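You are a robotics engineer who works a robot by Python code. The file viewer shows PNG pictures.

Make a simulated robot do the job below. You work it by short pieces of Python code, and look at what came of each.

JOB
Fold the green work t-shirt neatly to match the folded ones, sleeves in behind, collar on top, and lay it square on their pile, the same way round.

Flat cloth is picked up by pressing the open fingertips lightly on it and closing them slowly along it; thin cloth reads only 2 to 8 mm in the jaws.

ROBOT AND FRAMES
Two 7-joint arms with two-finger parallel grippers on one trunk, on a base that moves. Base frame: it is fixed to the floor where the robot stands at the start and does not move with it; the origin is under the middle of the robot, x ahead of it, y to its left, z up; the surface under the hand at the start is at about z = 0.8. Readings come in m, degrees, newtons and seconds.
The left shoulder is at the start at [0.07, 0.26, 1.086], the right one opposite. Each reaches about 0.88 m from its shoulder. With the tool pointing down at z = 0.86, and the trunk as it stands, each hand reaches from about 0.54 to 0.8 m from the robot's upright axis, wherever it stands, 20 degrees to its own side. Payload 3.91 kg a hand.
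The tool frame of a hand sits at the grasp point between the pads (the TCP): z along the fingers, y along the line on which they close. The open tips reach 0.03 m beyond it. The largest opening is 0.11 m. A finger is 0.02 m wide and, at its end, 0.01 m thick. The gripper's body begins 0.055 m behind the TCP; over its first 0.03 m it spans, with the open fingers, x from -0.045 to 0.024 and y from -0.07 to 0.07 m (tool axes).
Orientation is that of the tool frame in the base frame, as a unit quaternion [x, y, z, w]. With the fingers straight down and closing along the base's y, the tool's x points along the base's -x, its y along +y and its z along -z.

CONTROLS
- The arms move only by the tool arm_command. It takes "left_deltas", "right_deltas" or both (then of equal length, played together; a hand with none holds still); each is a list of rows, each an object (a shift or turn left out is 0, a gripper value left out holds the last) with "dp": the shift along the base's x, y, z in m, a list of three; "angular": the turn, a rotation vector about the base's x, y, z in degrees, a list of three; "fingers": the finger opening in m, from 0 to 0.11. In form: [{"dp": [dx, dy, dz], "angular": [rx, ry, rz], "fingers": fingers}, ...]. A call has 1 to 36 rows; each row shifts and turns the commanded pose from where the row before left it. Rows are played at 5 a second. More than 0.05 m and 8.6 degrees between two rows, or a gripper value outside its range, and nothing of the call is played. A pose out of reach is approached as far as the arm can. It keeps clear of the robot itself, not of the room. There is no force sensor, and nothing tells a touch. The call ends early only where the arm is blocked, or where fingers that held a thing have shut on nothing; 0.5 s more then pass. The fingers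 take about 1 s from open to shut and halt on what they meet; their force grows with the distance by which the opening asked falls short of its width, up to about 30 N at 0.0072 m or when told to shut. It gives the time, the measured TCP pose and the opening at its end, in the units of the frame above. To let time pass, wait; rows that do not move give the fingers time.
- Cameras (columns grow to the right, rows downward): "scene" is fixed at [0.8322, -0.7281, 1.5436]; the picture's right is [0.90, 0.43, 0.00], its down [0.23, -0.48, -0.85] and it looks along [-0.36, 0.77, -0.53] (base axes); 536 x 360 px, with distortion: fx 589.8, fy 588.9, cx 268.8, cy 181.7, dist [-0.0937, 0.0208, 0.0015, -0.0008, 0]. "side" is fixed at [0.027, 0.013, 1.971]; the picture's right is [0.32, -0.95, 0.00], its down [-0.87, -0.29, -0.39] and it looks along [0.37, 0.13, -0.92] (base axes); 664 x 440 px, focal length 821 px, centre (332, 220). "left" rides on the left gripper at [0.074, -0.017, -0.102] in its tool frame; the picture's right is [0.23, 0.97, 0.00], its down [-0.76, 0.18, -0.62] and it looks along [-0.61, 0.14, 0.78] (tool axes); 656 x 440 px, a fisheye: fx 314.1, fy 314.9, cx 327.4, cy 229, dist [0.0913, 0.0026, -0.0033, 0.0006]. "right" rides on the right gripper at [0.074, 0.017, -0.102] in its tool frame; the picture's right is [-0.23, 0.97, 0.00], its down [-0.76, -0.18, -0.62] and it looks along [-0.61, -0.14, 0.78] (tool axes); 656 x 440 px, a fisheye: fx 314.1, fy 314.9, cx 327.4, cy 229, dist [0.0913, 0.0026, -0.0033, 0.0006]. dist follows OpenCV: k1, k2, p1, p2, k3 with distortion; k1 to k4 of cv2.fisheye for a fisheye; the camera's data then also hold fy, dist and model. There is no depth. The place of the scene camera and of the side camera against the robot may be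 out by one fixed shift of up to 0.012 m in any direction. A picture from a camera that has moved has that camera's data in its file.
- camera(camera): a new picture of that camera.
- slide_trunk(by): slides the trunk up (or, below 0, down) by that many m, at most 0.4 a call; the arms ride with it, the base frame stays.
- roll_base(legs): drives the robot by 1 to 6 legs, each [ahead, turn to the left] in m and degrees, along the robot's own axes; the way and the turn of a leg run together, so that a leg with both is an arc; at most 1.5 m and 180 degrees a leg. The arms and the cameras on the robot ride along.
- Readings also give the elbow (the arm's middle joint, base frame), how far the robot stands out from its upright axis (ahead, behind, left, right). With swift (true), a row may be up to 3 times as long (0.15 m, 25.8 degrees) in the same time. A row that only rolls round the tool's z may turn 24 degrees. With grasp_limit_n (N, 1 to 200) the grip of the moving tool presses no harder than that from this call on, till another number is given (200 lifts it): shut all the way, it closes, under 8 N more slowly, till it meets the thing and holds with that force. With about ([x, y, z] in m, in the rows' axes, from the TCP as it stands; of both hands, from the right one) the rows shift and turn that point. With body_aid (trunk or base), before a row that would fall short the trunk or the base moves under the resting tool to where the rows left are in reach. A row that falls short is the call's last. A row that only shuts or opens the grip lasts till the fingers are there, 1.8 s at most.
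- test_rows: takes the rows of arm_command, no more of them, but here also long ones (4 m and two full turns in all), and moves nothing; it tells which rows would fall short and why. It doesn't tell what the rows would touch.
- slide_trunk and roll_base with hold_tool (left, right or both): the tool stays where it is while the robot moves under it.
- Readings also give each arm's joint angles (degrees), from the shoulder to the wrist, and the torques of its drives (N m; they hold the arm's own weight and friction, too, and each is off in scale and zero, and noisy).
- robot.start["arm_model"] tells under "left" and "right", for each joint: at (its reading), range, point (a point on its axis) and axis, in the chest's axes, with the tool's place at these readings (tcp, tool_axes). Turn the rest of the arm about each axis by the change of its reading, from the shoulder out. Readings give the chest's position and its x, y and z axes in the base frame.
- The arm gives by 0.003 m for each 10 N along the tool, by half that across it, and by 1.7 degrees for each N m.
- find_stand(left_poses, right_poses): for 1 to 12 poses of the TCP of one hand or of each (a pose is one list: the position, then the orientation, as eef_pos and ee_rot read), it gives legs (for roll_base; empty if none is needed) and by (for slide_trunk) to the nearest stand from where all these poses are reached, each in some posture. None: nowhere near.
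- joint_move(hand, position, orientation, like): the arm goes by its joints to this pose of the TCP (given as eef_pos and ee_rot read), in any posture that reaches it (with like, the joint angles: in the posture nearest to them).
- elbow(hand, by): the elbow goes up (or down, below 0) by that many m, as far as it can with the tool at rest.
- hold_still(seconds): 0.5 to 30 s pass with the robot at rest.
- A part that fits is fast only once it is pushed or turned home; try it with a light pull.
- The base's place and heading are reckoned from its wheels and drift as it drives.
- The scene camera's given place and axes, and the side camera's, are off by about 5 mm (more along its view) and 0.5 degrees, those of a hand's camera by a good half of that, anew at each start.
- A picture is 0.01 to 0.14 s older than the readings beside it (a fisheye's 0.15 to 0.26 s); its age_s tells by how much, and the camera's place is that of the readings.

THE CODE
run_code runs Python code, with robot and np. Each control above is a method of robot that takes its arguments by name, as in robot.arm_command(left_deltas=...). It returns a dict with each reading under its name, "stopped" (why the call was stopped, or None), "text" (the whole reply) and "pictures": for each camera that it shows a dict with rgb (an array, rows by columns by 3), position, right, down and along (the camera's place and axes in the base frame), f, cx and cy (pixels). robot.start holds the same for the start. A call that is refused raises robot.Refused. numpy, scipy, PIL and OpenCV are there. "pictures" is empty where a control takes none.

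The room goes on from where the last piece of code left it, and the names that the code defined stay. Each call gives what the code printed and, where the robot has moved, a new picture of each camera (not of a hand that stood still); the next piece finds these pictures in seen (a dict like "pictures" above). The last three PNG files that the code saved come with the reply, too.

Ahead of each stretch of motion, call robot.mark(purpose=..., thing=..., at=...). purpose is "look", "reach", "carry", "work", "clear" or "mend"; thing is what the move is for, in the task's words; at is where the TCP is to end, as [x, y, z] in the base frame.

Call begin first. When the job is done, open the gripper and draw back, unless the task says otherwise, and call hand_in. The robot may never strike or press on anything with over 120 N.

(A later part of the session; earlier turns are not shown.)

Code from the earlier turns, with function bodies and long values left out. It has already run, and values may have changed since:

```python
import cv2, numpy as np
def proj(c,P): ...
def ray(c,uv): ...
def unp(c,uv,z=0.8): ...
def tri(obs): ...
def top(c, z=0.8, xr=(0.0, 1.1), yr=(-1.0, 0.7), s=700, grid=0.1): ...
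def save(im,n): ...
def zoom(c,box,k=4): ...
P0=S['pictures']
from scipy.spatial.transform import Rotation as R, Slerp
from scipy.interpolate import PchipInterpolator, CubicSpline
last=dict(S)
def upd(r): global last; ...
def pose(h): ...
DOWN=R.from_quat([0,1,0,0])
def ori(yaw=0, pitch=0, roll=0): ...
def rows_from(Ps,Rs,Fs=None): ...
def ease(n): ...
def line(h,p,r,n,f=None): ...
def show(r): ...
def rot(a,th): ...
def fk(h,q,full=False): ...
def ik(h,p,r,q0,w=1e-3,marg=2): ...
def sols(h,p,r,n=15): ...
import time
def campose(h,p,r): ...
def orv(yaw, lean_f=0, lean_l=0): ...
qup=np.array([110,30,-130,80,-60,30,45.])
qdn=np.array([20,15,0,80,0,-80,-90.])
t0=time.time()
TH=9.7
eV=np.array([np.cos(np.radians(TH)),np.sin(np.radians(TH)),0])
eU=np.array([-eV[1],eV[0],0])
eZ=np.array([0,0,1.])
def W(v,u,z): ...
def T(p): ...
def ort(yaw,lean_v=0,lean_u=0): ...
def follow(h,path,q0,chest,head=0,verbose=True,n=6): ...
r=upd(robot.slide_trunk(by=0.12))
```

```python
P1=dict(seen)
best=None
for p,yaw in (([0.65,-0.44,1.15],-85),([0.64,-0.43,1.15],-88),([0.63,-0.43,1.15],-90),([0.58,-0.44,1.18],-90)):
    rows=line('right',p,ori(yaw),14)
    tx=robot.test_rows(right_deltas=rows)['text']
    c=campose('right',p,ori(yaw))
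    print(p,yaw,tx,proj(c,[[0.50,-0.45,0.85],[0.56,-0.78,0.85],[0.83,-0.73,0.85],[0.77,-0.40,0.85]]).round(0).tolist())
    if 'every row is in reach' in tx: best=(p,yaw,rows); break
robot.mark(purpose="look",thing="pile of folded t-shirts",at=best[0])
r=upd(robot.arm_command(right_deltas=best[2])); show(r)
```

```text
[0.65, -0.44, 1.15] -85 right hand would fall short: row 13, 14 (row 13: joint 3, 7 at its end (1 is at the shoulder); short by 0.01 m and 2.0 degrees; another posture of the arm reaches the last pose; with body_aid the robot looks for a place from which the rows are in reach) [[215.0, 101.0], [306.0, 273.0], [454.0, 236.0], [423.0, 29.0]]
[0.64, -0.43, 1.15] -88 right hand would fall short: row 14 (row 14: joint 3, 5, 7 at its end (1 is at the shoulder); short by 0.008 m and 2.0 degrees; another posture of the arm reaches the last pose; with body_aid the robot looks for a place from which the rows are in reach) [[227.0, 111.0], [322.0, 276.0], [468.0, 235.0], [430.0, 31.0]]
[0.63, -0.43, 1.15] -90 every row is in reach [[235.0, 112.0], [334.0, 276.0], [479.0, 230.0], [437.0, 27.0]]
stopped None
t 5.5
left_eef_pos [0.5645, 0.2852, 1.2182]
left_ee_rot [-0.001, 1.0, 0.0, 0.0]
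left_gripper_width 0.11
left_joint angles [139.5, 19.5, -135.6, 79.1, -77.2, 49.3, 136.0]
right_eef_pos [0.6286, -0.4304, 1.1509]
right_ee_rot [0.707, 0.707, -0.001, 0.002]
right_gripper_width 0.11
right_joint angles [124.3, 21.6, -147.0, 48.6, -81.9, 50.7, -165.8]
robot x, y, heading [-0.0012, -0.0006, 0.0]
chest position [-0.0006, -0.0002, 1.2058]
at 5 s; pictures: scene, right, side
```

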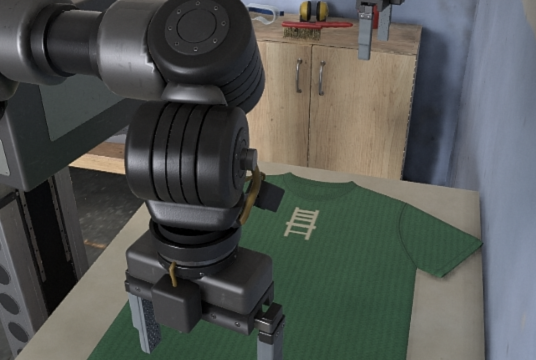

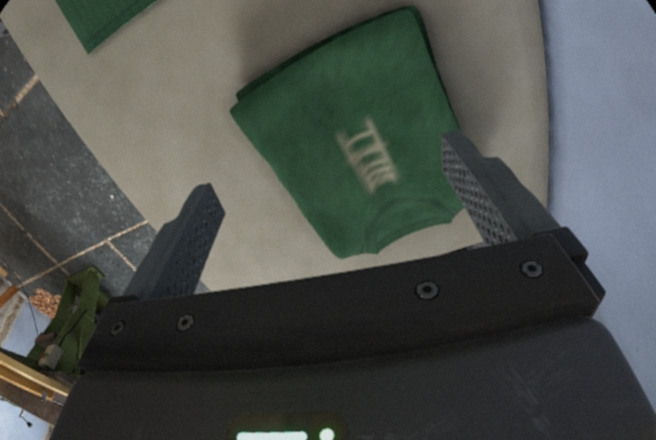

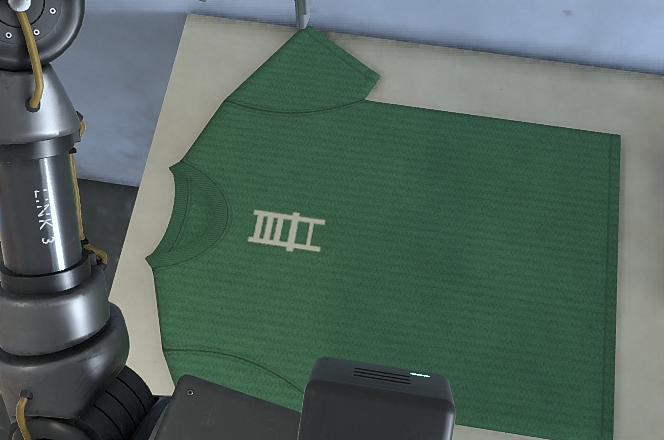

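```python
r=robot.camera(camera='right'); P2=dict(seen); P2['right']=r['pictures']['right']
save(zoom(P2['right'],(210,0,500,280),3),'a.png')
save(zoom(P1['right'],(60,170,270,310),5),'b.png')
def topT(c,z=0.8,vr=(0.0,0.95),ur=(-1.0,0.5),s=800,grid=0.05):
    H=int((vr[1]-vr[0])*s); Wd=int((ur[1]-ur[0])*s)
    V=vr[1]-(np.arange(H)+.5)/s; U=ur[1]-(np.arange(Wd)+.5)/s
    P=V[:,None,None]*eV+U[None,:,None]*eU+z*eZ
    uv=proj(c,P).astype(np.float32)
    im=cv2.remap(np.ascontiguousarray(c['rgb']),uv[...,0],uv[...,1],cv2.INTER_CUBIC)
    if grid:
        ov=im.copy()
        for x in np.arange(np.ceil(vr[0]/grid-1e-6)*grid,vr[1],grid):
            q=int(round((vr[1]-x)*s)); cv2.line(ov,(0,q),(Wd,q),(255,255,0),1)
            for m in (im,ov): cv2.putText(m,'%.2f'%x,(2,q-2),0,0.35,(255,255,255),1)
        for y in np.arange(np.ceil(ur[0]/grid-1e-6)*grid,ur[1],grid):
            q=int(round((ur[1]-y)*s)); cv2.line(ov,(q,0),(q,H),(255,255,0),1)
            for m in (im,ov): cv2.putText(m,'%.2f'%y,(q+2,12),0,0.33,(255,255,255),1)
        im=cv2.addWeighted(im,0.78,ov,0.22,0)
    return im
save(topT(P2['right'],0.84,(0.3,0.85),(-0.95,-0.4),1500),'c.png')
```

```text
at 5 s; pictures: a.png, b.png, c.png
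```

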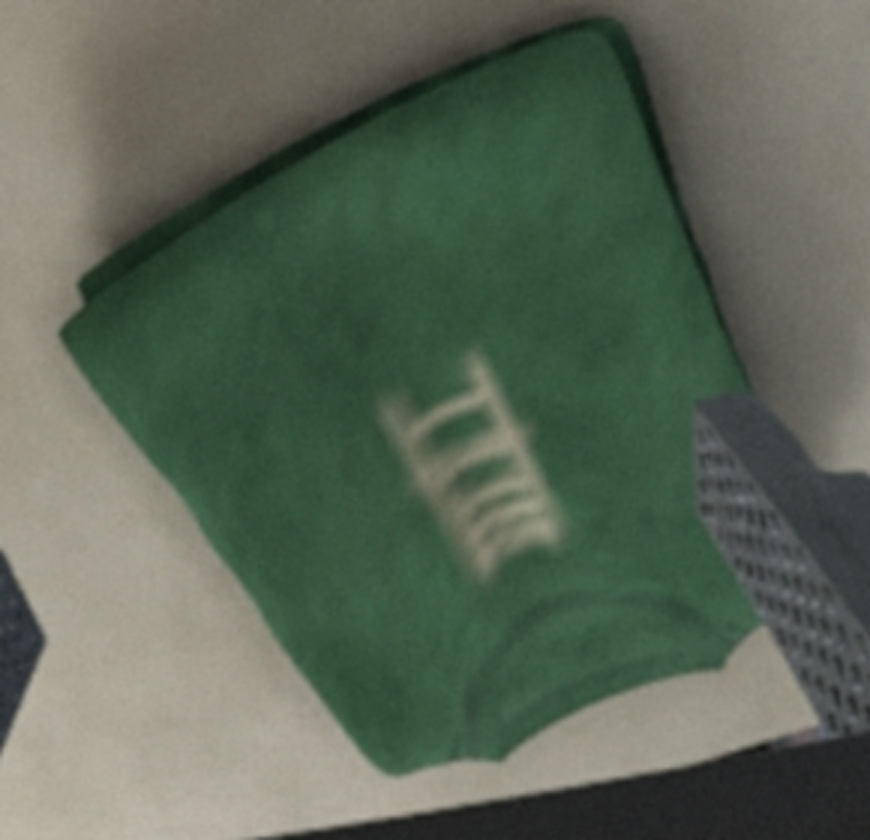

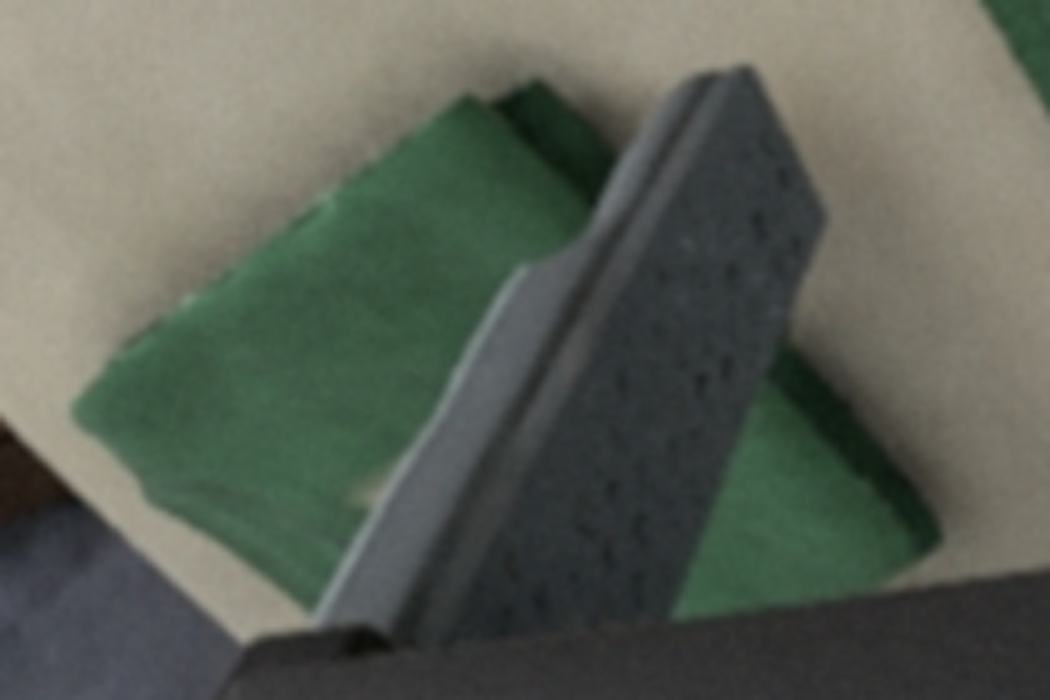

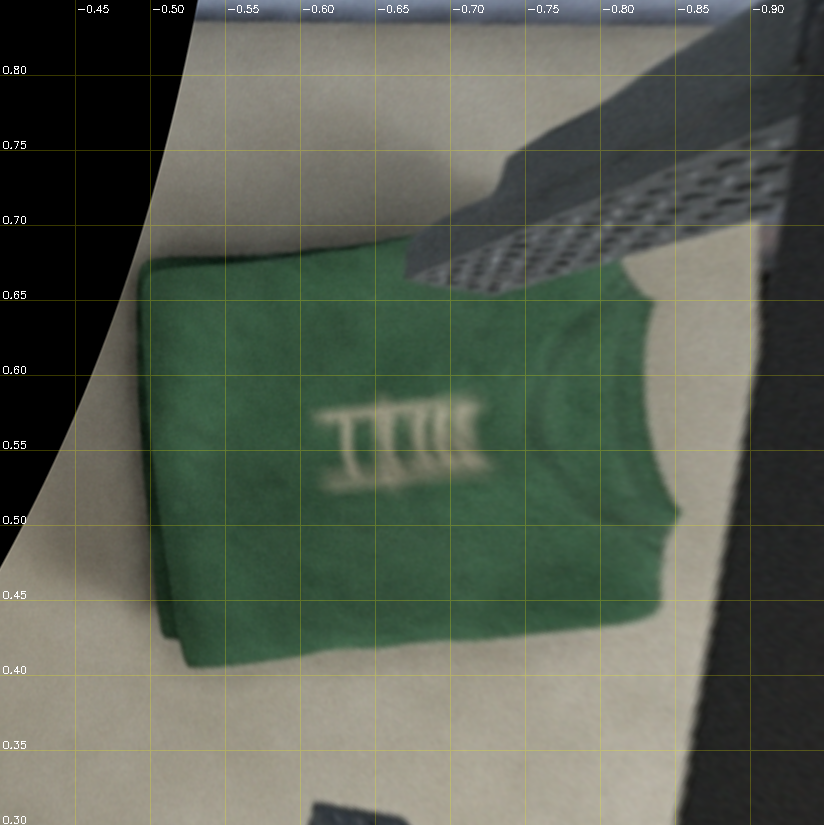

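```python
def tr(name,obs):
    p,e=tri(obs); print(name,p,'T',T(p),np.round(e,4)); return p
a,b,c=P2['right'],P1['right'],P0['right']
tr('fold near top',[(a,(230,110.7)),(b,(153.2,188.8)),(c,(120.2,230.6))])
tr('fold near low',[(a,(236.4,94)),(b,(167.6,185.6)),(c,(137.2,225.2))])
tr('shoulder near',[(a,(339.7,257.7)),(b,(74,251.6)),(c,(45.6,291.2))])
tr('neck near',[(a,(377,253)),(b,(89.2,269))])
tr('hem near',[(a,(88,53)),(b,(186,47)),(c,(146,63))])
tr('hem far',[(b,(319,272)),(P1['left'],(58,135)),(P0['left'],(17,163)),(P1['side'],(620.5,135))])
tr('neck far',[(b,(634,100)),(P1['left'],(433,43)),(P0['left'],(461,55)),(P1['side'],(169,167.5)),(P1['scene'],(352,181))])
save(topT(P2['side'],0.803,(0.05,0.92),(-0.45,0.45),1100),'a.png')
save(topT(P1['right'],0.803,(0.05,0.92),(-0.45,0.45),1100),'b.png')
save(topT(P1['scene'],0.803,(0.05,0.92),(-0.45,0.45),1100),'c.png')
```

```text
fold near top [ 0.483 -0.456  0.832] T [ 0.399 -0.531  0.832] [0.005 0.002 0.003]
fold near low [ 0.493 -0.44   0.811] T [ 0.412 -0.517  0.811] [0.005 0.002 0.003]
shoulder near [ 0.574 -0.762  0.833] T [ 0.437 -0.848  0.833] [0.004 0.003 0.002]
neck near [ 0.644 -0.785  0.814] T [ 0.503 -0.882  0.814] [0.004 0.004]
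hem near [ 0.291 -0.303  0.806] T [ 0.236 -0.348  0.806] [0.005 0.003 0.003]
hem far [ 0.78  -0.225  0.806] T [ 0.731 -0.353  0.806] [0.007 0.001 0.002 0.009]
neck far [0.499 0.441 0.802] T [0.566 0.351 0.802] [0.004 0.003 0.002 0.007 0.001]
at 5 s; pictures: a.png, b.png, c.png
```

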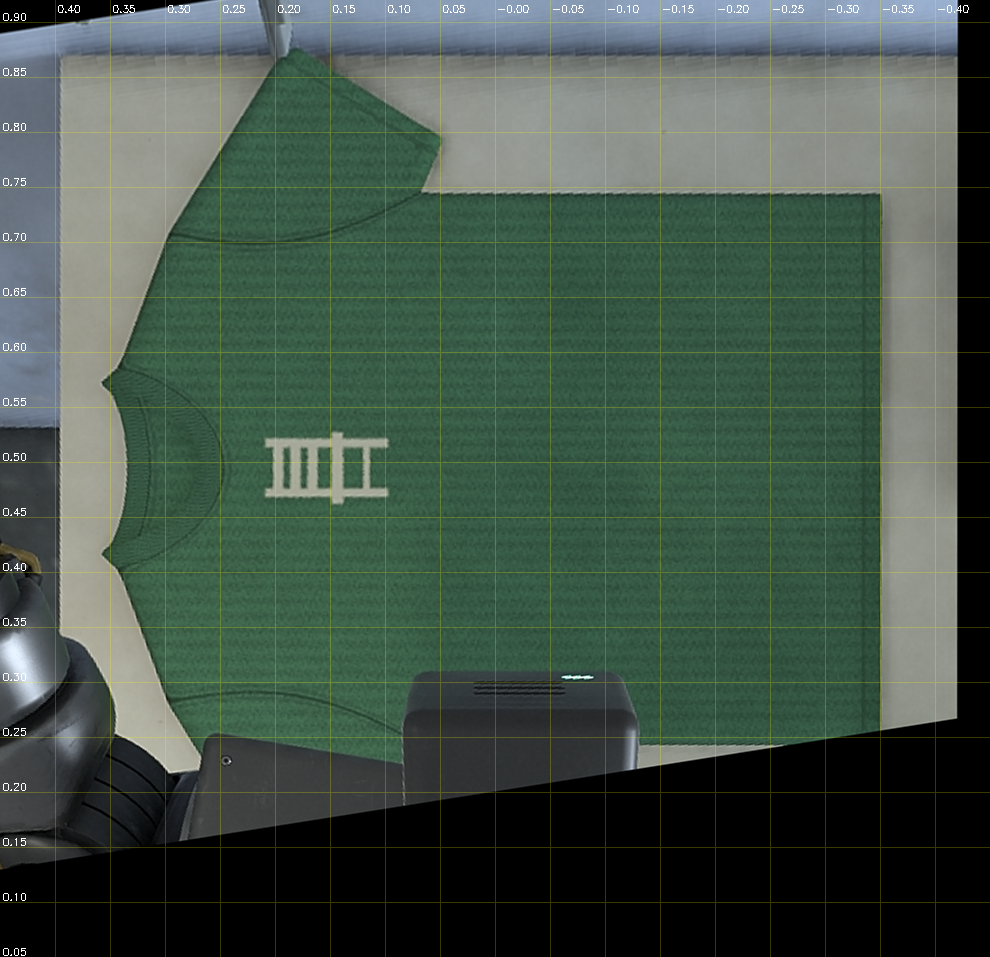

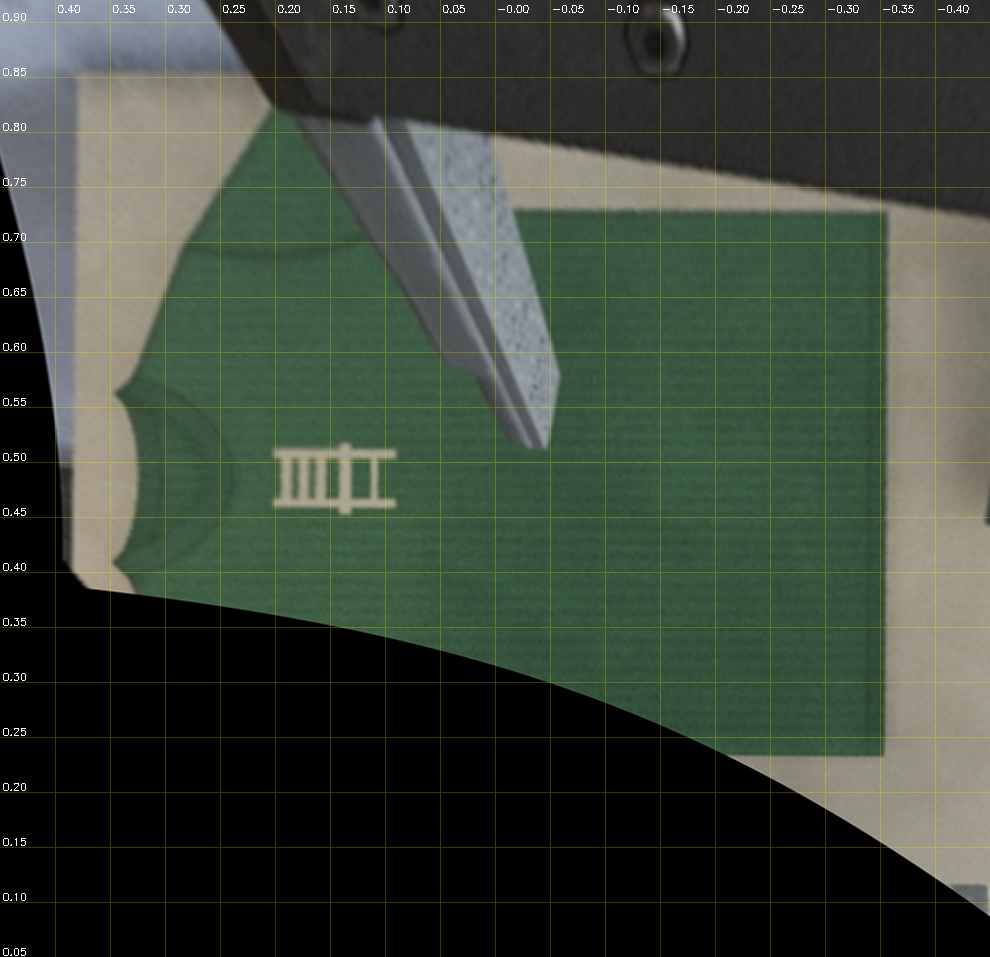

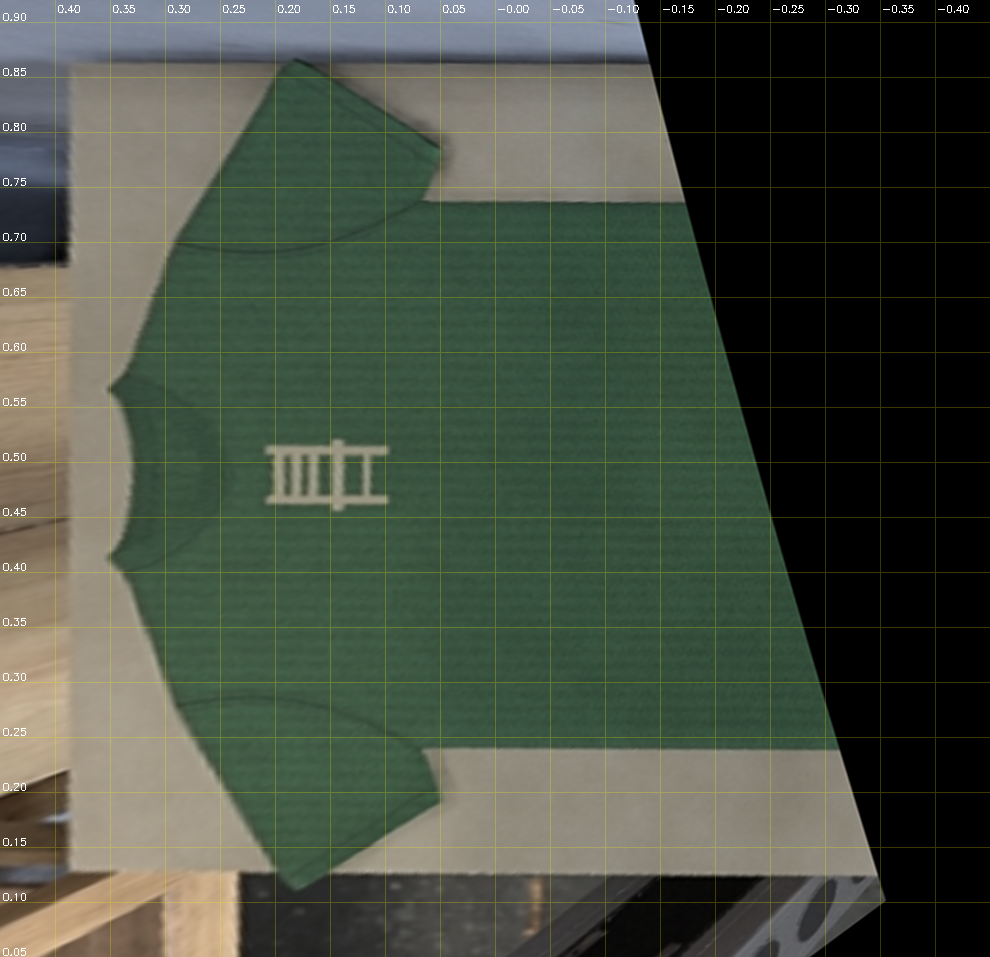

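```python
robot.mark(purpose="reach",thing="green work t-shirt",at=W(0.352,-0.33,0.83).tolist())
r=upd(robot.roll_base(legs=[[-0.12,9.7]])); show(r)
```

```text
stopped None
t 7.4
left_eef_pos [0.3936, 0.3672, 1.2173]
left_ee_rot [-0.085, 0.996, 0.0, -0.001]
left_gripper_width 0.11
left_joint angles [139.5, 19.4, -135.7, 78.9, -77.3, 49.4, 135.8]
right_eef_pos [0.5768, -0.3273, 1.1491]
right_ee_rot [0.644, 0.765, -0.002, 0.001]
right_gripper_width 0.11
right_joint angles [124.3, 21.6, -147.0, 48.8, -81.8, 50.6, -165.7]
robot x, y, heading [-0.1175, -0.0107, 9.8]
chest position [-0.1155, -0.0096, 1.2057]
at 7 s; pictures: scene, right, left, side
```

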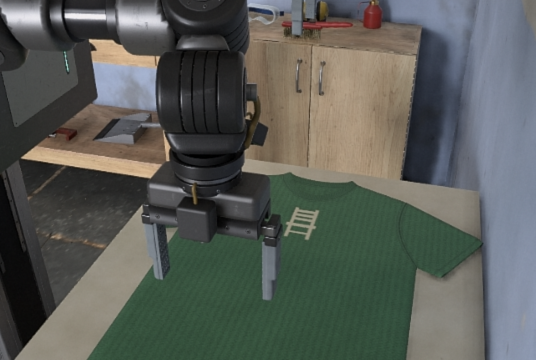

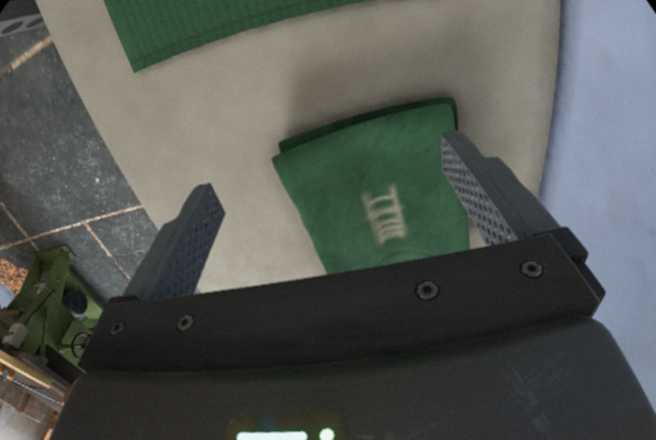

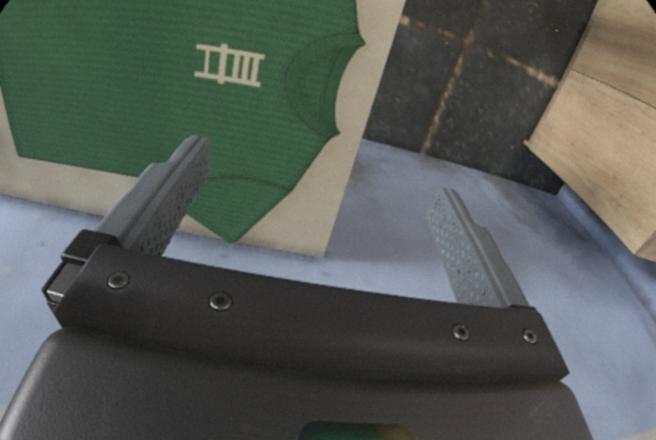

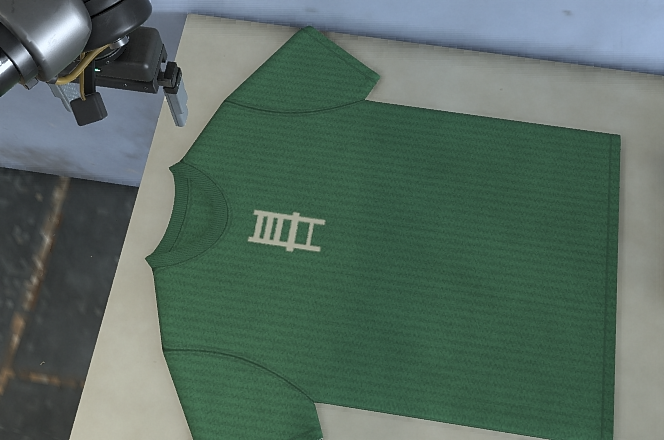

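```python
P3=dict(seen)
def seq(h,pts,rs,fs=None):
    """rows from the measured pose through explicit per-row poses"""
    p0,r0=pose(h)
    return rows_from([p0]+list(pts),[r0]+list(rs),None if fs is None else [None]+list(fs))
def interp(keys,ns,smooth=True):
    """keys: list of vectors; ns: rows per segment; returns per-row vectors (without the first)"""
    keys=np.array(keys,float); t=np.r_[0,np.cumsum(ns)]; tt=np.arange(1,t[-1]+1)
    if smooth and len(keys)>2: return PchipInterpolator(t,keys,axis=0)(tt)
    return np.stack([np.interp(tt,t,keys[:,i]) for i in range(keys.shape[1])],1)
def krows(h,K,fing=True):
    # K rows: v,u,z,yaw,lean_v,lean_u,finger  (TCP)
    return seq(h,[W(*k[:3]) for k in K],[ort(*k[3:6]) for k in K],[float(np.clip(k[6],0,0.11)) for k in K] if fing else None)
def cur(h): return T(pose(h)[0])
def st(r=None):
    if r is not None: print('stopped',r['stopped'],'t',r['t'])
    for h in ('left','right'):
        p,o=pose(h); z=o.apply([0,0,1]); x=o.apply([-1,0,0])
        print(h,'T',np.round(T(p),4).tolist(),'zdir',T(z),'yaw %.1f'%np.degrees(np.arctan2(x@eU,x@eV)),'w',last[h+'_gripper_width'],'q',last[h+'_joint angles'],'tq',last[h+'_joint torques'])
    print('base',last['robot x, y, heading'],'chest',last['chest position'])
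st()
n=22
KL=interp([[*cur('left'),0,0,0,0.11],[0.352,0.295,0.90,-90,0,0,0.06]],[n])
KR=interp([[*cur('right'),-90,0,0,0.11],[0.352,-0.33,0.90,-270,0,0,0.06]],[n])
L,Rr=krows('left',KL),krows('right',KR)
tx=robot.test_rows(left_deltas=L,right_deltas=Rr)['text']; print(tx)
if 'every row is in reach' in tx:
    robot.mark(purpose="reach",thing="green work t-shirt, near fold line",at=W(0.352,-0.33,0.83).tolist())
    r=upd(robot.arm_command(left_deltas=L,right_deltas=Rr)); st(r)
```

```text
left T [0.4498, 0.2956, 1.2173] zdir [-0.002  0.    -1.   ] yaw 0.1 w 0.11 q [139.5, 19.4, -135.7, 78.9, -77.3, 49.4, 135.8] tq [20.98, -2.4, 3.38, -4.96, -0.15, 0.08, -0.2]
right T [0.5134, -0.4198, 1.1491] zdir [-0.002 -0.004 -1.   ] yaw -89.9 w 0.11 q [124.3, 21.6, -147.0, 48.8, -81.8, 50.6, -165.7] tq [20.17, -3.69, 1.04, -4.64, -0.22, 0.14, 0.15]
base [-0.1175, -0.0107, 9.8] chest [-0.1155, -0.0096, 1.2057]
every row is in reach
stopped None t 12.5
left T [0.3499, 0.2949, 0.9007] zdir [-0.004 -0.001 -1.   ] yaw -89.9 w 0.0589 q [106.8, 37.2, -127.0, 115.3, -60.4, 1.4, 74.1] tq [20.53, -1.08, 5.3, -0.59, -0.09, -0.04, -0.06]
right T [0.351, -0.3293, 0.9017] zdir [-0.004  0.002 -1.   ] yaw 90.0 w 0.0598 q [100.7, 47.7, -115.9, 112.6, -70.7, 0.1, 63.2] tq [15.98, -0.9, 4.68, -0.01, -0.16, 0.12, 0.12]
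base [-0.1176, -0.0107, 9.8] chest [-0.1172, -0.0095, 1.2087]
at 13 s; pictures: scene, right, left, side
```

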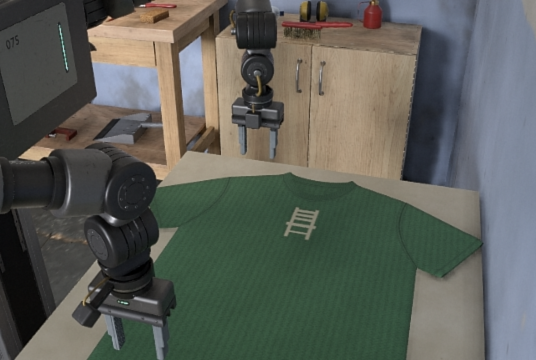

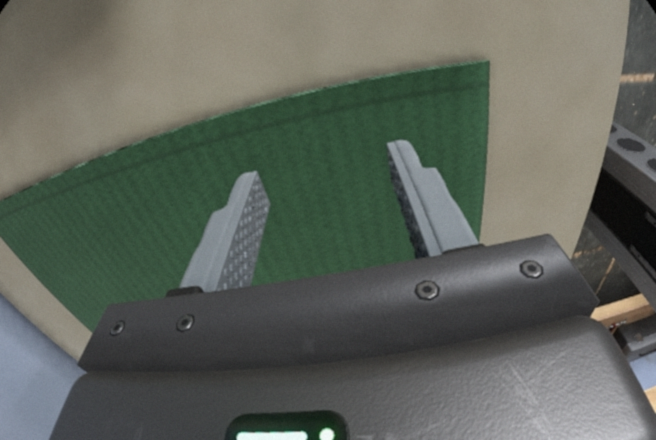

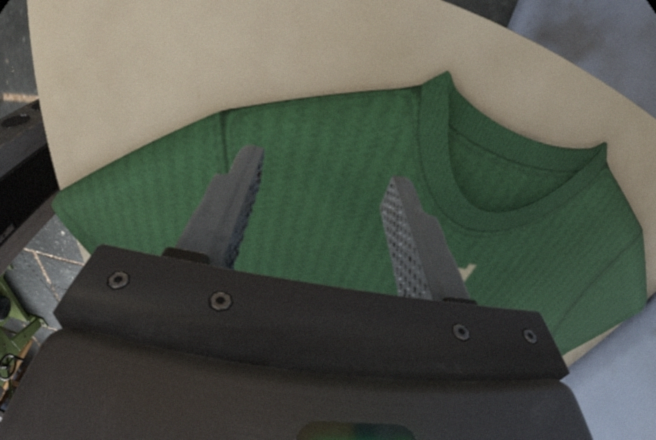

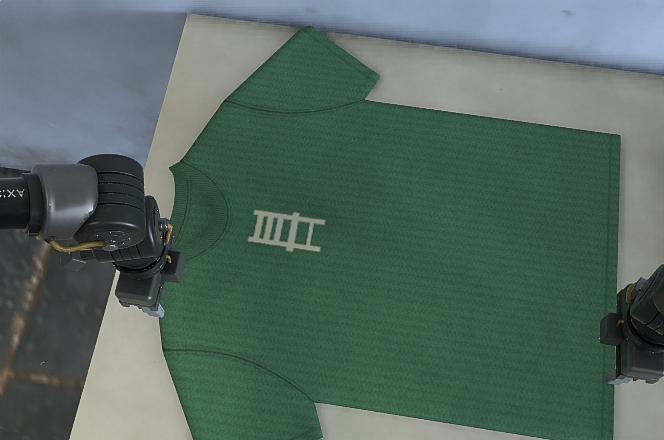

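```python
P4=dict(seen)
for h in ('left','right'): P4[h]=robot.camera(camera=h)['pictures'][h]
save(zoom(P4['left'],(400,55,640,245),4),'a.png')
save(zoom(P4['right'],(200,40,510,150),4),'b.png')
a=topT(P4['left'],0.804,(0.15,0.75),(0.1,0.42),1400); b=topT(P4['right'],0.804,(0.15,0.75),(-0.42,-0.1),1400)
save(np.hstack([a,b]),'c.png')
```

```text
at 13 s; pictures: a.png, b.png, c.png
```

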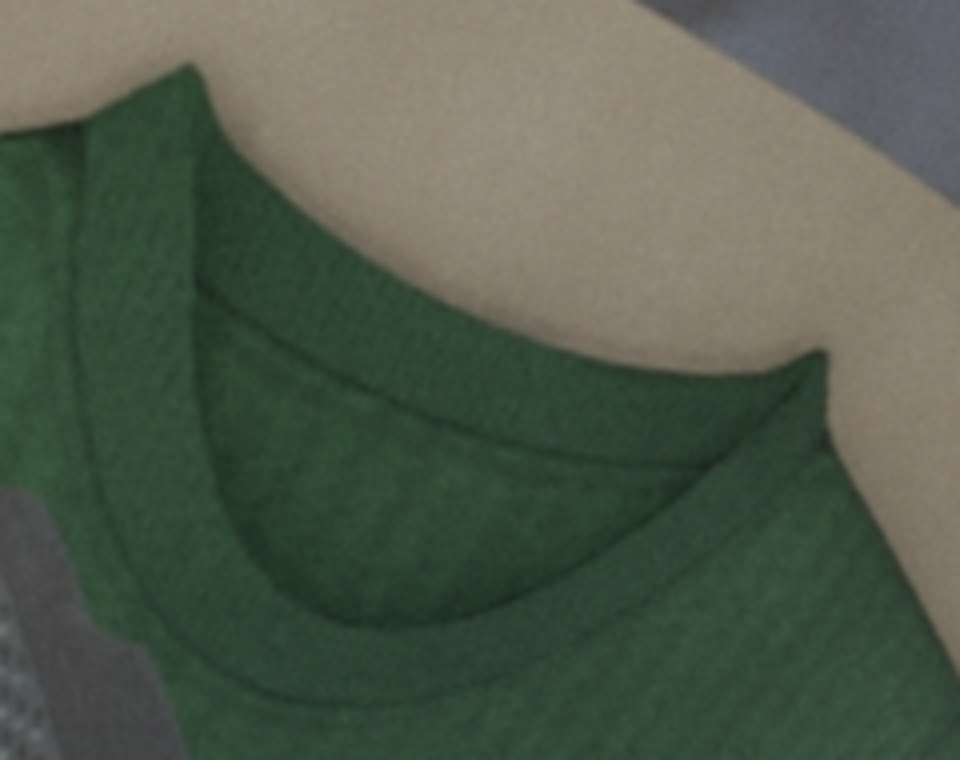

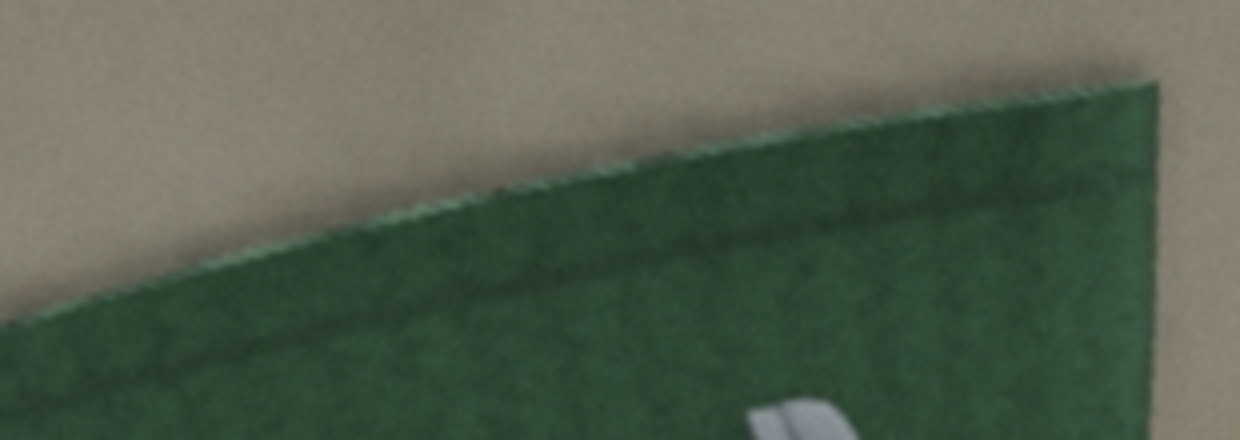

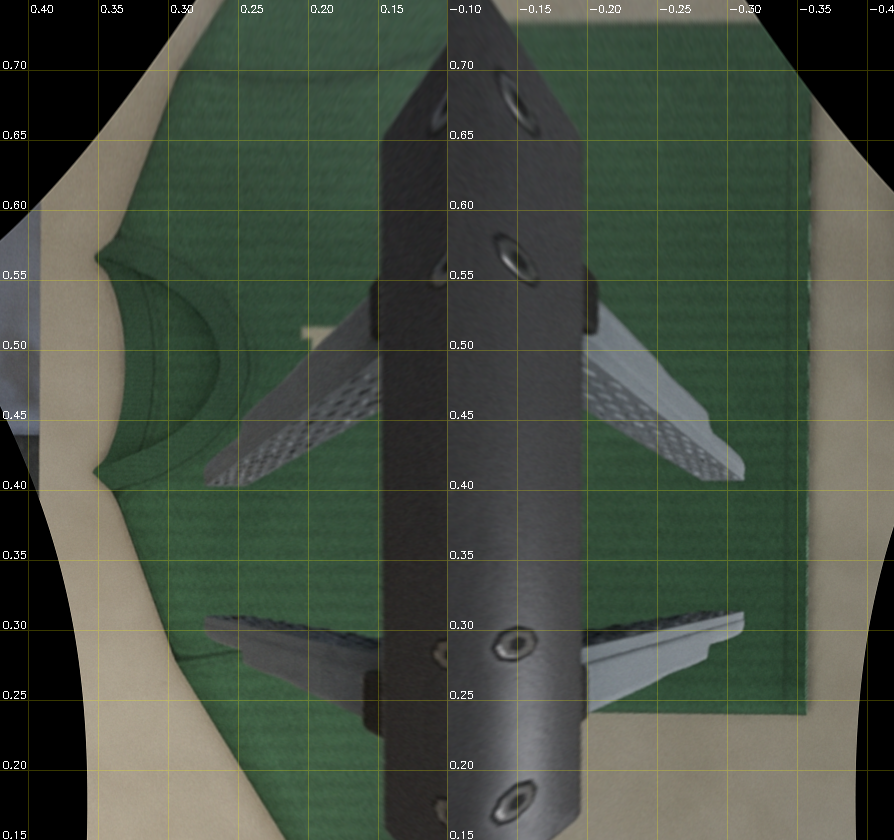

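```python
def greenmask(rgb):
    f=rgb.astype(float); return (f[...,1]-0.5*(f[...,0]+f[...,2]))/(f.sum(-1)/3+10)
def corner(c,uv,rad=7):
    g=cv2.GaussianBlur(greenmask(c['rgb']).astype(np.float32),(0,0),0.8)
    p=np.array([[uv]],np.float32); q=cv2.cornerSubPix(g,p,(rad,rad),(-1,-1),(3,50,0.001))
    return tuple(q[0,0])
o=[(P4['right'],(489.3,61.3)),(P3['right'],(135,72)),(P2['right'],(88,53)),(P1['right'],(186,47)),(P0['right'],(146,63))]
o=[(c,corner(c,uv)) for c,uv in o]; print([np.round(u,1) for c,u in o])
tr('hem near all',o); tr('hem near 4,3',o[:2]); tr('hem 4,1,0',[o[0],o[3],o[4]])
o=[(P4['left'],(606.5,142.7)),(P3['left'],(340,133)),(P1['left'],(433,43)),(P0['left'],(461,55))]
tr('neck far',o)
o=[(P4['left'],(447.5,71)),(P3['left'],(365,42))]
tr('neck near',o)
# finger tips predicted vs seen
ims=[]
for h in ('left','right'):
    p,o_=pose(h); w=last[h+'_gripper_width']; im=zoom(P4[h],(200,110,460,260),4).copy()
    for sy in (-1,1):
        for sx in (-1,1):
            for t in (0,0.01):
                uv=proj(P4[h],p+o_.apply([sx*0.01,sy*(w/2+t),0.03])); cv2.circle(im,(int((uv[0]-200+.5)*4),int((uv[1]-110+.5)*4)),3,(255,0,0),-1)
    ims.append(im)
save(np.vstack(ims),'a.png')
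```

```text
[array([488.6,  60.5], dtype=float32), array([133.9,  71.6], dtype=float32), array([88. , 53.3], dtype=float32), array([185.4,  47.8], dtype=float32), array([145.8,  62.9], dtype=float32)]
hem near all [ 0.291 -0.305  0.802] T [ 0.236 -0.35   0.802] [0.006 0.005 0.006 0.004 0.004]
hem near 4,3 [ 0.275 -0.304  0.769] T [ 0.22  -0.346  0.769] [0.003 0.003]
hem 4,1,0 [ 0.29  -0.311  0.796] T [ 0.234 -0.355  0.796] [0.002 0.001 0.001]
neck far [0.499 0.439 0.804] T [0.565 0.348 0.804] [0.004 0.003 0.002 0.001]
neck near [0.348 0.414 0.798] T [0.413 0.35  0.798] [0.004 0.004]
at 13 s; pictures: a.png
```

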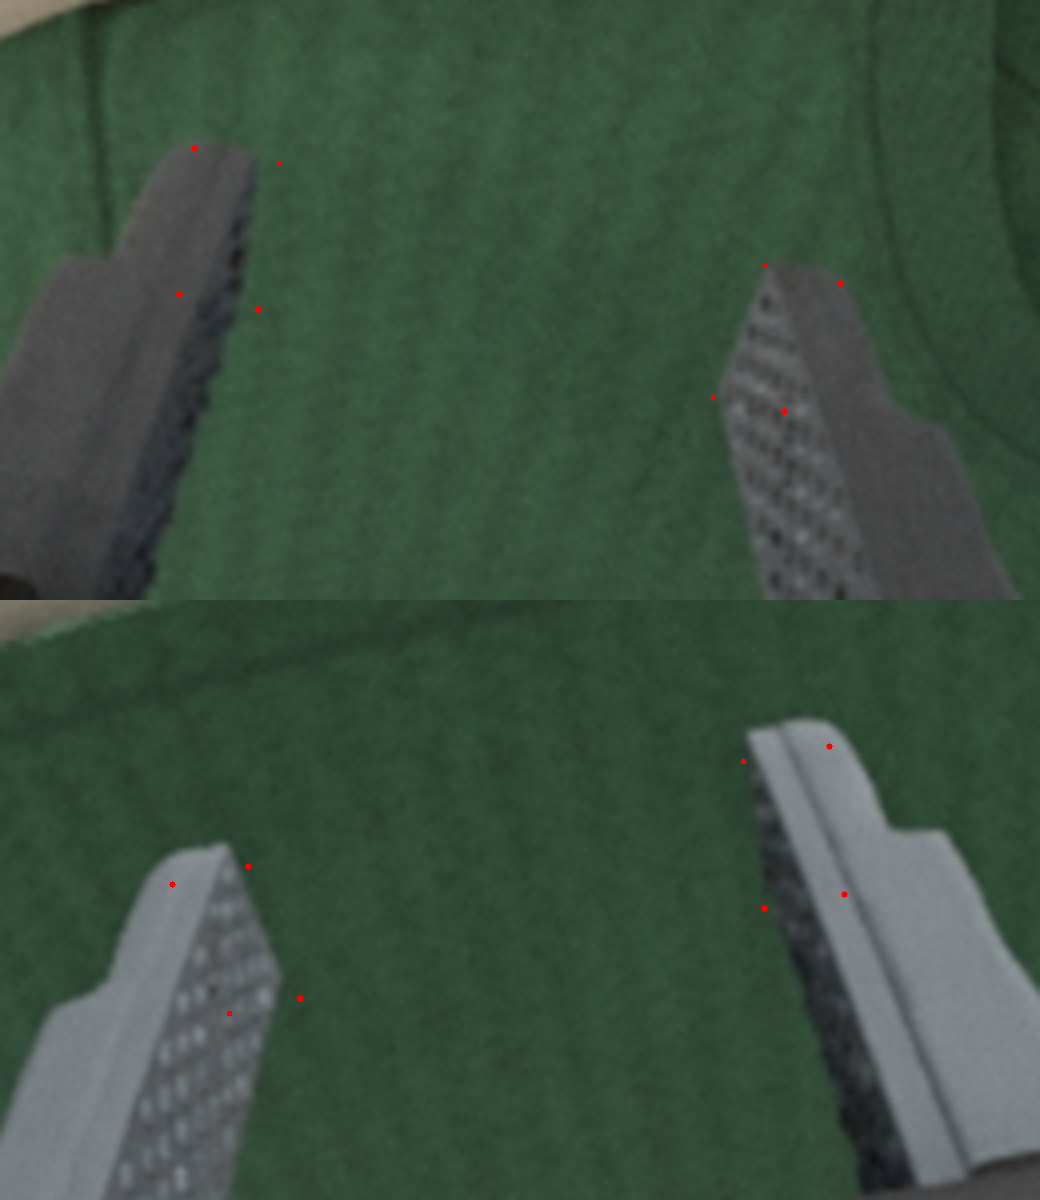

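```python
def jac_force(h,tq0,tq1):
    q=last[h+'_joint angles']; P,O,pts,axs=fk(h,q,True); J=np.cross(axs,P-pts)  # 7x3
    d=np.array(tq1)-np.array(tq0)
    return -(J[:4,2]@d[:4])/(J[:4,2]@J[:4,2])   # upward force on the tool
def go(kl=None,kr=None,ns=None,test=True,fing=True,smooth=True,**kw):
    a={}
    if kl is not None: a['left_deltas']=krows('left',interp(kl,ns,smooth),fing)
    if kr is not None: a['right_deltas']=krows('right',interp(kr,ns,smooth),fing)
    if test:
        tx=robot.test_rows(**a)['text']
        if 'every row is in reach' not in tx: print('NOT MOVED:',tx); return None
    r=upd(robot.arm_command(**a,**kw)); st(r); return r
robot.mark(purpose="reach",thing="green work t-shirt, near fold line",at=W(0.353,-0.334,0.83).tolist())
r=go([[*cur('left'),-90,0,0,0.06],[0.354,0.297,0.848,-90,0,0,0.06],[0.354,0.297,0.838,-90,0,0,0.06]],
     [[*cur('right'),-270,0,0,0.06],[0.353,-0.334,0.848,-270,0,0,0.06],[0.353,-0.334,0.838,-270,0,0,0.06]],[4,3])
tq0={h:last[h+'_joint torques'] for h in ('left','right')}
for i in range(2):
    d=[{'dp':[0,0,-0.0015]}]*2
    r=upd(robot.arm_command(left_deltas=d,right_deltas=d)); st(r)
    F=[jac_force(h,tq0[h],last[h+'_joint torques']) for h in ('left','right')]; print('F',F)
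    if max(F)>4: break
```

```text
stopped None t 14.2
left T [0.3539, 0.2972, 0.8386] zdir [ 0.003  0.003 -1.   ] yaw -89.9 w 0.0589 q [96.9, 37.2, -124.5, 109.8, -59.5, -4.9, 69.8] tq [20.71, -0.14, 5.15, 0.26, 0.12, -0.14, -0.1]
right T [0.3528, -0.3344, 0.8382] zdir [ 0.002  0.001 -1.   ] yaw 90.1 w 0.0598 q [92.9, 47.1, -117.4, 107.6, -65.1, -5.6, 58.7] tq [15.7, -0.22, 5.01, 1.27, -0.11, 0.0, 0.17]
base [-0.1176, -0.0107, 9.8] chest [-0.1171, -0.0092, 1.2055]
stopped None t 15.0
left T [0.3533, 0.297, 0.8358] zdir [ 0.006  0.002 -1.   ] yaw -89.9 w 0.0589 q [96.5, 37.2, -124.6, 109.7, -59.3, -5.3, 69.7] tq [20.72, -1.11, 5.53, 0.13, 0.06, -0.05, -0.02]
right T [0.3528, -0.3344, 0.8359] zdir [ 0.002  0.001 -1.   ] yaw 90.1 w 0.0598 q [92.6, 47.0, -117.4, 107.3, -64.8, -5.7, 58.5] tq [15.37, -0.42, 4.95, 1.35, -0.1, 0.0, 0.08]
base [-0.1176, -0.0107, 9.8] chest [-0.1174, -0.0094, 1.2055]
F [np.float64(-0.4296843389041235), np.float64(0.6688216881333894)]
stopped None t 15.7
left T [0.3536, 0.297, 0.8333] zdir [ 0.006  0.002 -1.   ] yaw -89.9 w 0.0589 q [96.1, 37.1, -124.6, 109.4, -59.1, -5.4, 69.5] tq [20.17, -1.18, 5.18, -0.16, 0.11, -0.16, -0.14]
right T [0.353, -0.3338, 0.8332] zdir [ 0.002  0.001 -1.   ] yaw 90.1 w 0.0598 q [92.2, 46.9, -117.4, 107.0, -64.6, -6.0, 58.4] tq [15.05, 0.47, 4.72, 0.5, 0.15, 0.02, 0.11]
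base [-0.1176, -0.0107, 9.8] chest [-0.1175, -0.0093, 1.2056]
F [np.float64(1.0044157265351539), np.float64(1.5809821937957909)]
at 16 s; pictures: scene, right, left, side
```

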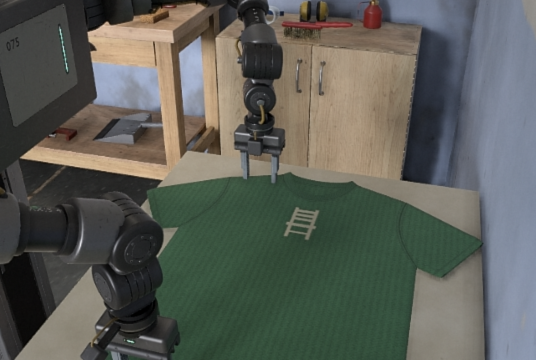

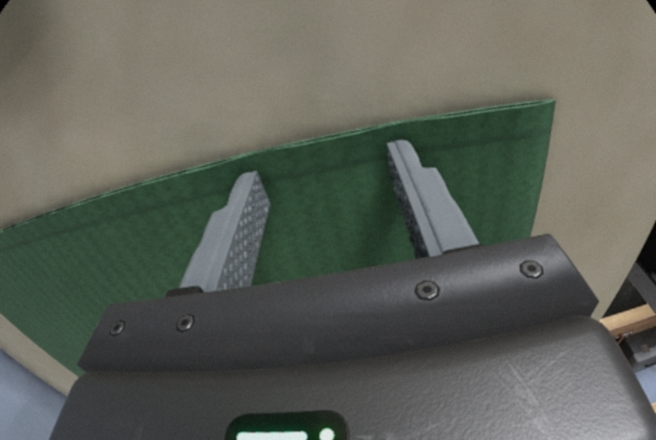

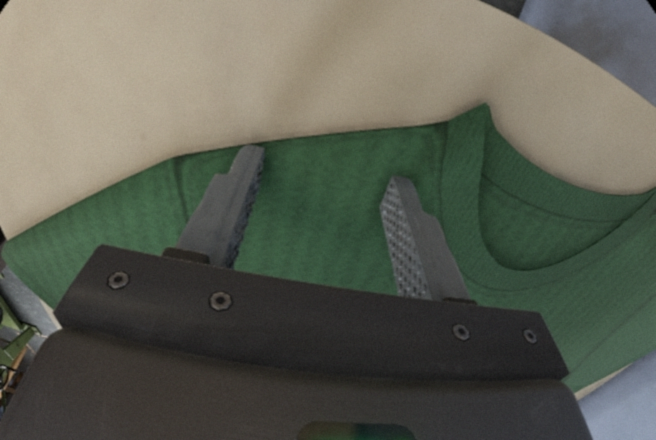

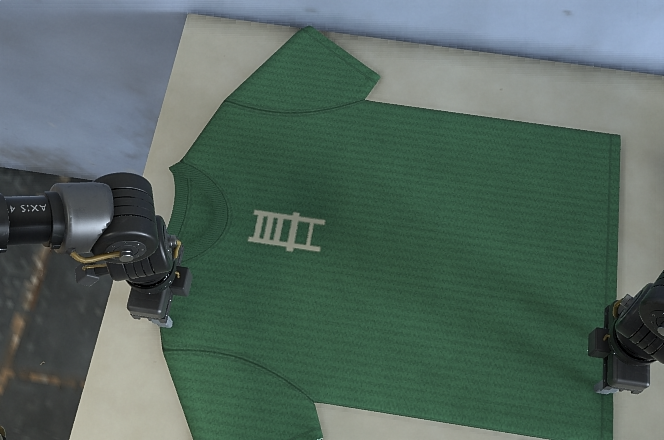

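```python
P5=dict(seen)
d=[{'dp':[0,0,-0.0017]}]*2
r=upd(robot.arm_command(left_deltas=d,right_deltas=d)); st(r)
print('F',[jac_force(h,tq0[h],last[h+'_joint torques']) for h in ('left','right')])
```

```text
stopped None t 16.3
left T [0.3533, 0.2969, 0.8322] zdir [ 0.007  0.001 -1.   ] yaw -89.9 w 0.0589 q [95.9, 37.0, -124.6, 109.1, -58.9, -5.6, 69.3] tq [18.06, -0.74, 4.79, 0.28, 0.03, 0.05, -0.1]
right T [0.3528, -0.3338, 0.8327] zdir [ 0.003  0.003 -1.   ] yaw 90.0 w 0.0596 q [92.0, 46.8, -117.4, 106.8, -64.5, -6.0, 58.3] tq [12.77, -0.5, 2.94, 0.6, 0.12, -0.02, 0.15]
base [-0.1176, -0.0107, 9.8] chest [-0.1188, -0.0094, 1.2058]
F [np.float64(5.425680734959014), np.float64(7.728519374676738)]
at 16 s; pictures: scene, side
```

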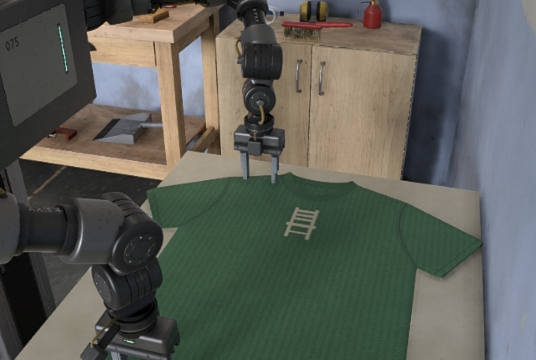

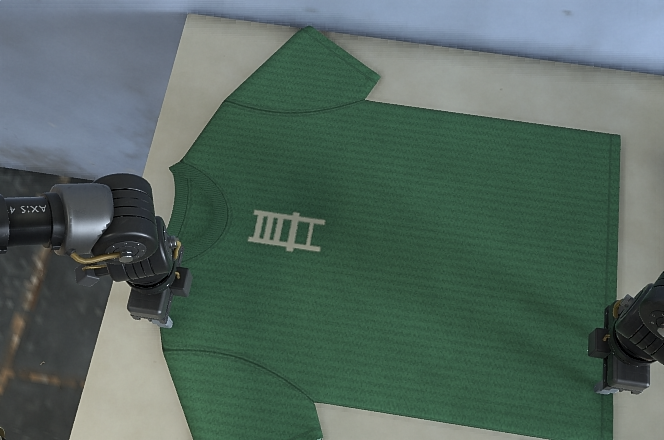

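```python
robot.mark(purpose="work",thing="green work t-shirt, near fold line",at=pose('right')[0].tolist())
d=[{'fingers':f} for f in (0.054,0.048,0.042,0.036,0.03,0.024,0.018,0.012,0.006,0.0)]
r=upd(robot.arm_command(left_deltas=d,right_deltas=d)); st(r)
print('F',[jac_force(h,tq0[h],last[h+'_joint torques']) for h in ('left','right')])
```

```text
stopped None t 25.5
left T [0.3536, 0.2971, 0.8322] zdir [ 0.007 -0.005 -1.   ] yaw -89.9 w 0.0073 q [95.8, 37.3, -124.4, 109.1, -58.8, -5.4, 68.9] tq [18.22, 0.17, 3.47, -0.07, -0.28, -0.04, -0.04]
right T [0.3529, -0.3333, 0.8327] zdir [ 0.01  -0.002 -1.   ] yaw 90.1 w 0.0064 q [92.0, 46.8, -117.3, 107.2, -64.6, -6.7, 58.6] tq [12.2, 0.26, 2.73, 1.67, -0.24, 0.49, 0.16]
base [-0.1176, -0.0107, 9.8] chest [-0.1186, -0.0095, 1.2055]
F [np.float64(6.5305151190987605), np.float64(8.944840215397063)]
at 26 s; pictures: scene, right, left, side
```

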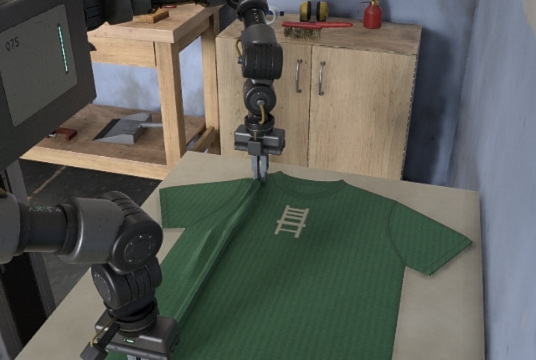

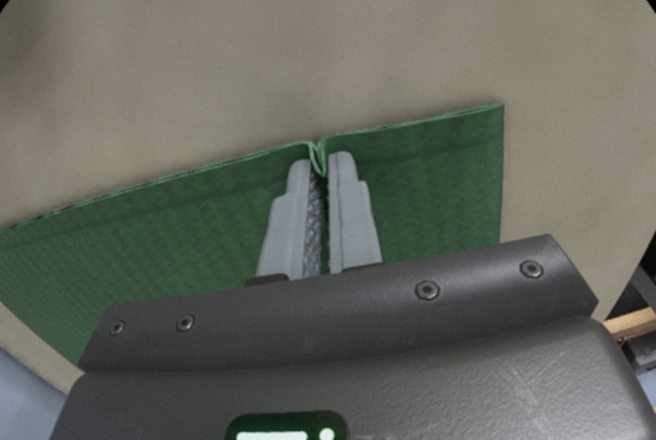

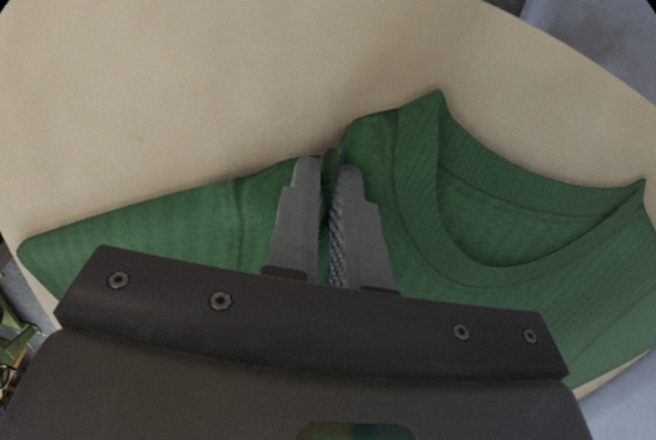

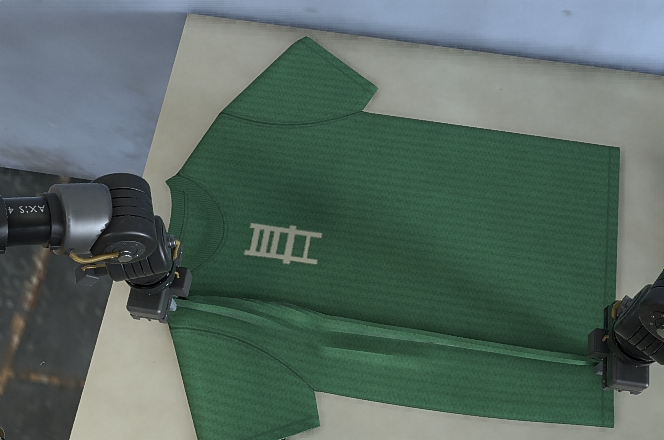

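```python
save(zoom(seen['right'],(270,110,370,200),8),'a.png')
cmd={'left':np.array([0.3536,0.2971,0.8295]),'right':np.array([0.3529,-0.3333,0.8295])}
uL,uR=0.2985,-0.3345
kl=[[*cur('left'),-90,0,0,0],[0.36,uL,0.865,-90,0,0,0],[0.42,uL,0.95,-90,0,0,0]]
kr=[[*cur('right'),-270,0,0,0],[0.36,uR,0.865,-270,0,0,0],[0.42,uR,0.95,-270,0,0,0]]
robot.mark(purpose="work",thing="green work t-shirt, fold near side in behind",at=W(0.31,uR,0.84).tolist())
r=go(kl,kr,[4,7])
```

```text
stopped None t 28.2
left T [0.4198, 0.2985, 0.9474] zdir [-0.003  0.003 -1.   ] yaw -90.0 w 0.007 q [108.5, 34.2, -121.2, 99.9, -67.6, 11.6, 63.6] tq [21.76, -1.22, 5.39, -1.83, -0.15, -0.28, -0.05]
right T [0.4197, -0.3346, 0.9463] zdir [-0.01   0.002 -1.   ] yaw 90.0 w 0.0035 q [107.3, 41.2, -119.4, 97.1, -71.1, 11.2, 54.3] tq [17.4, -1.85, 5.37, -0.64, -0.28, -0.17, 0.23]
base [-0.1176, -0.0108, 9.8] chest [-0.1173, -0.0093, 1.2066]
at 28 s; pictures: scene, right, left, side, a.png
```

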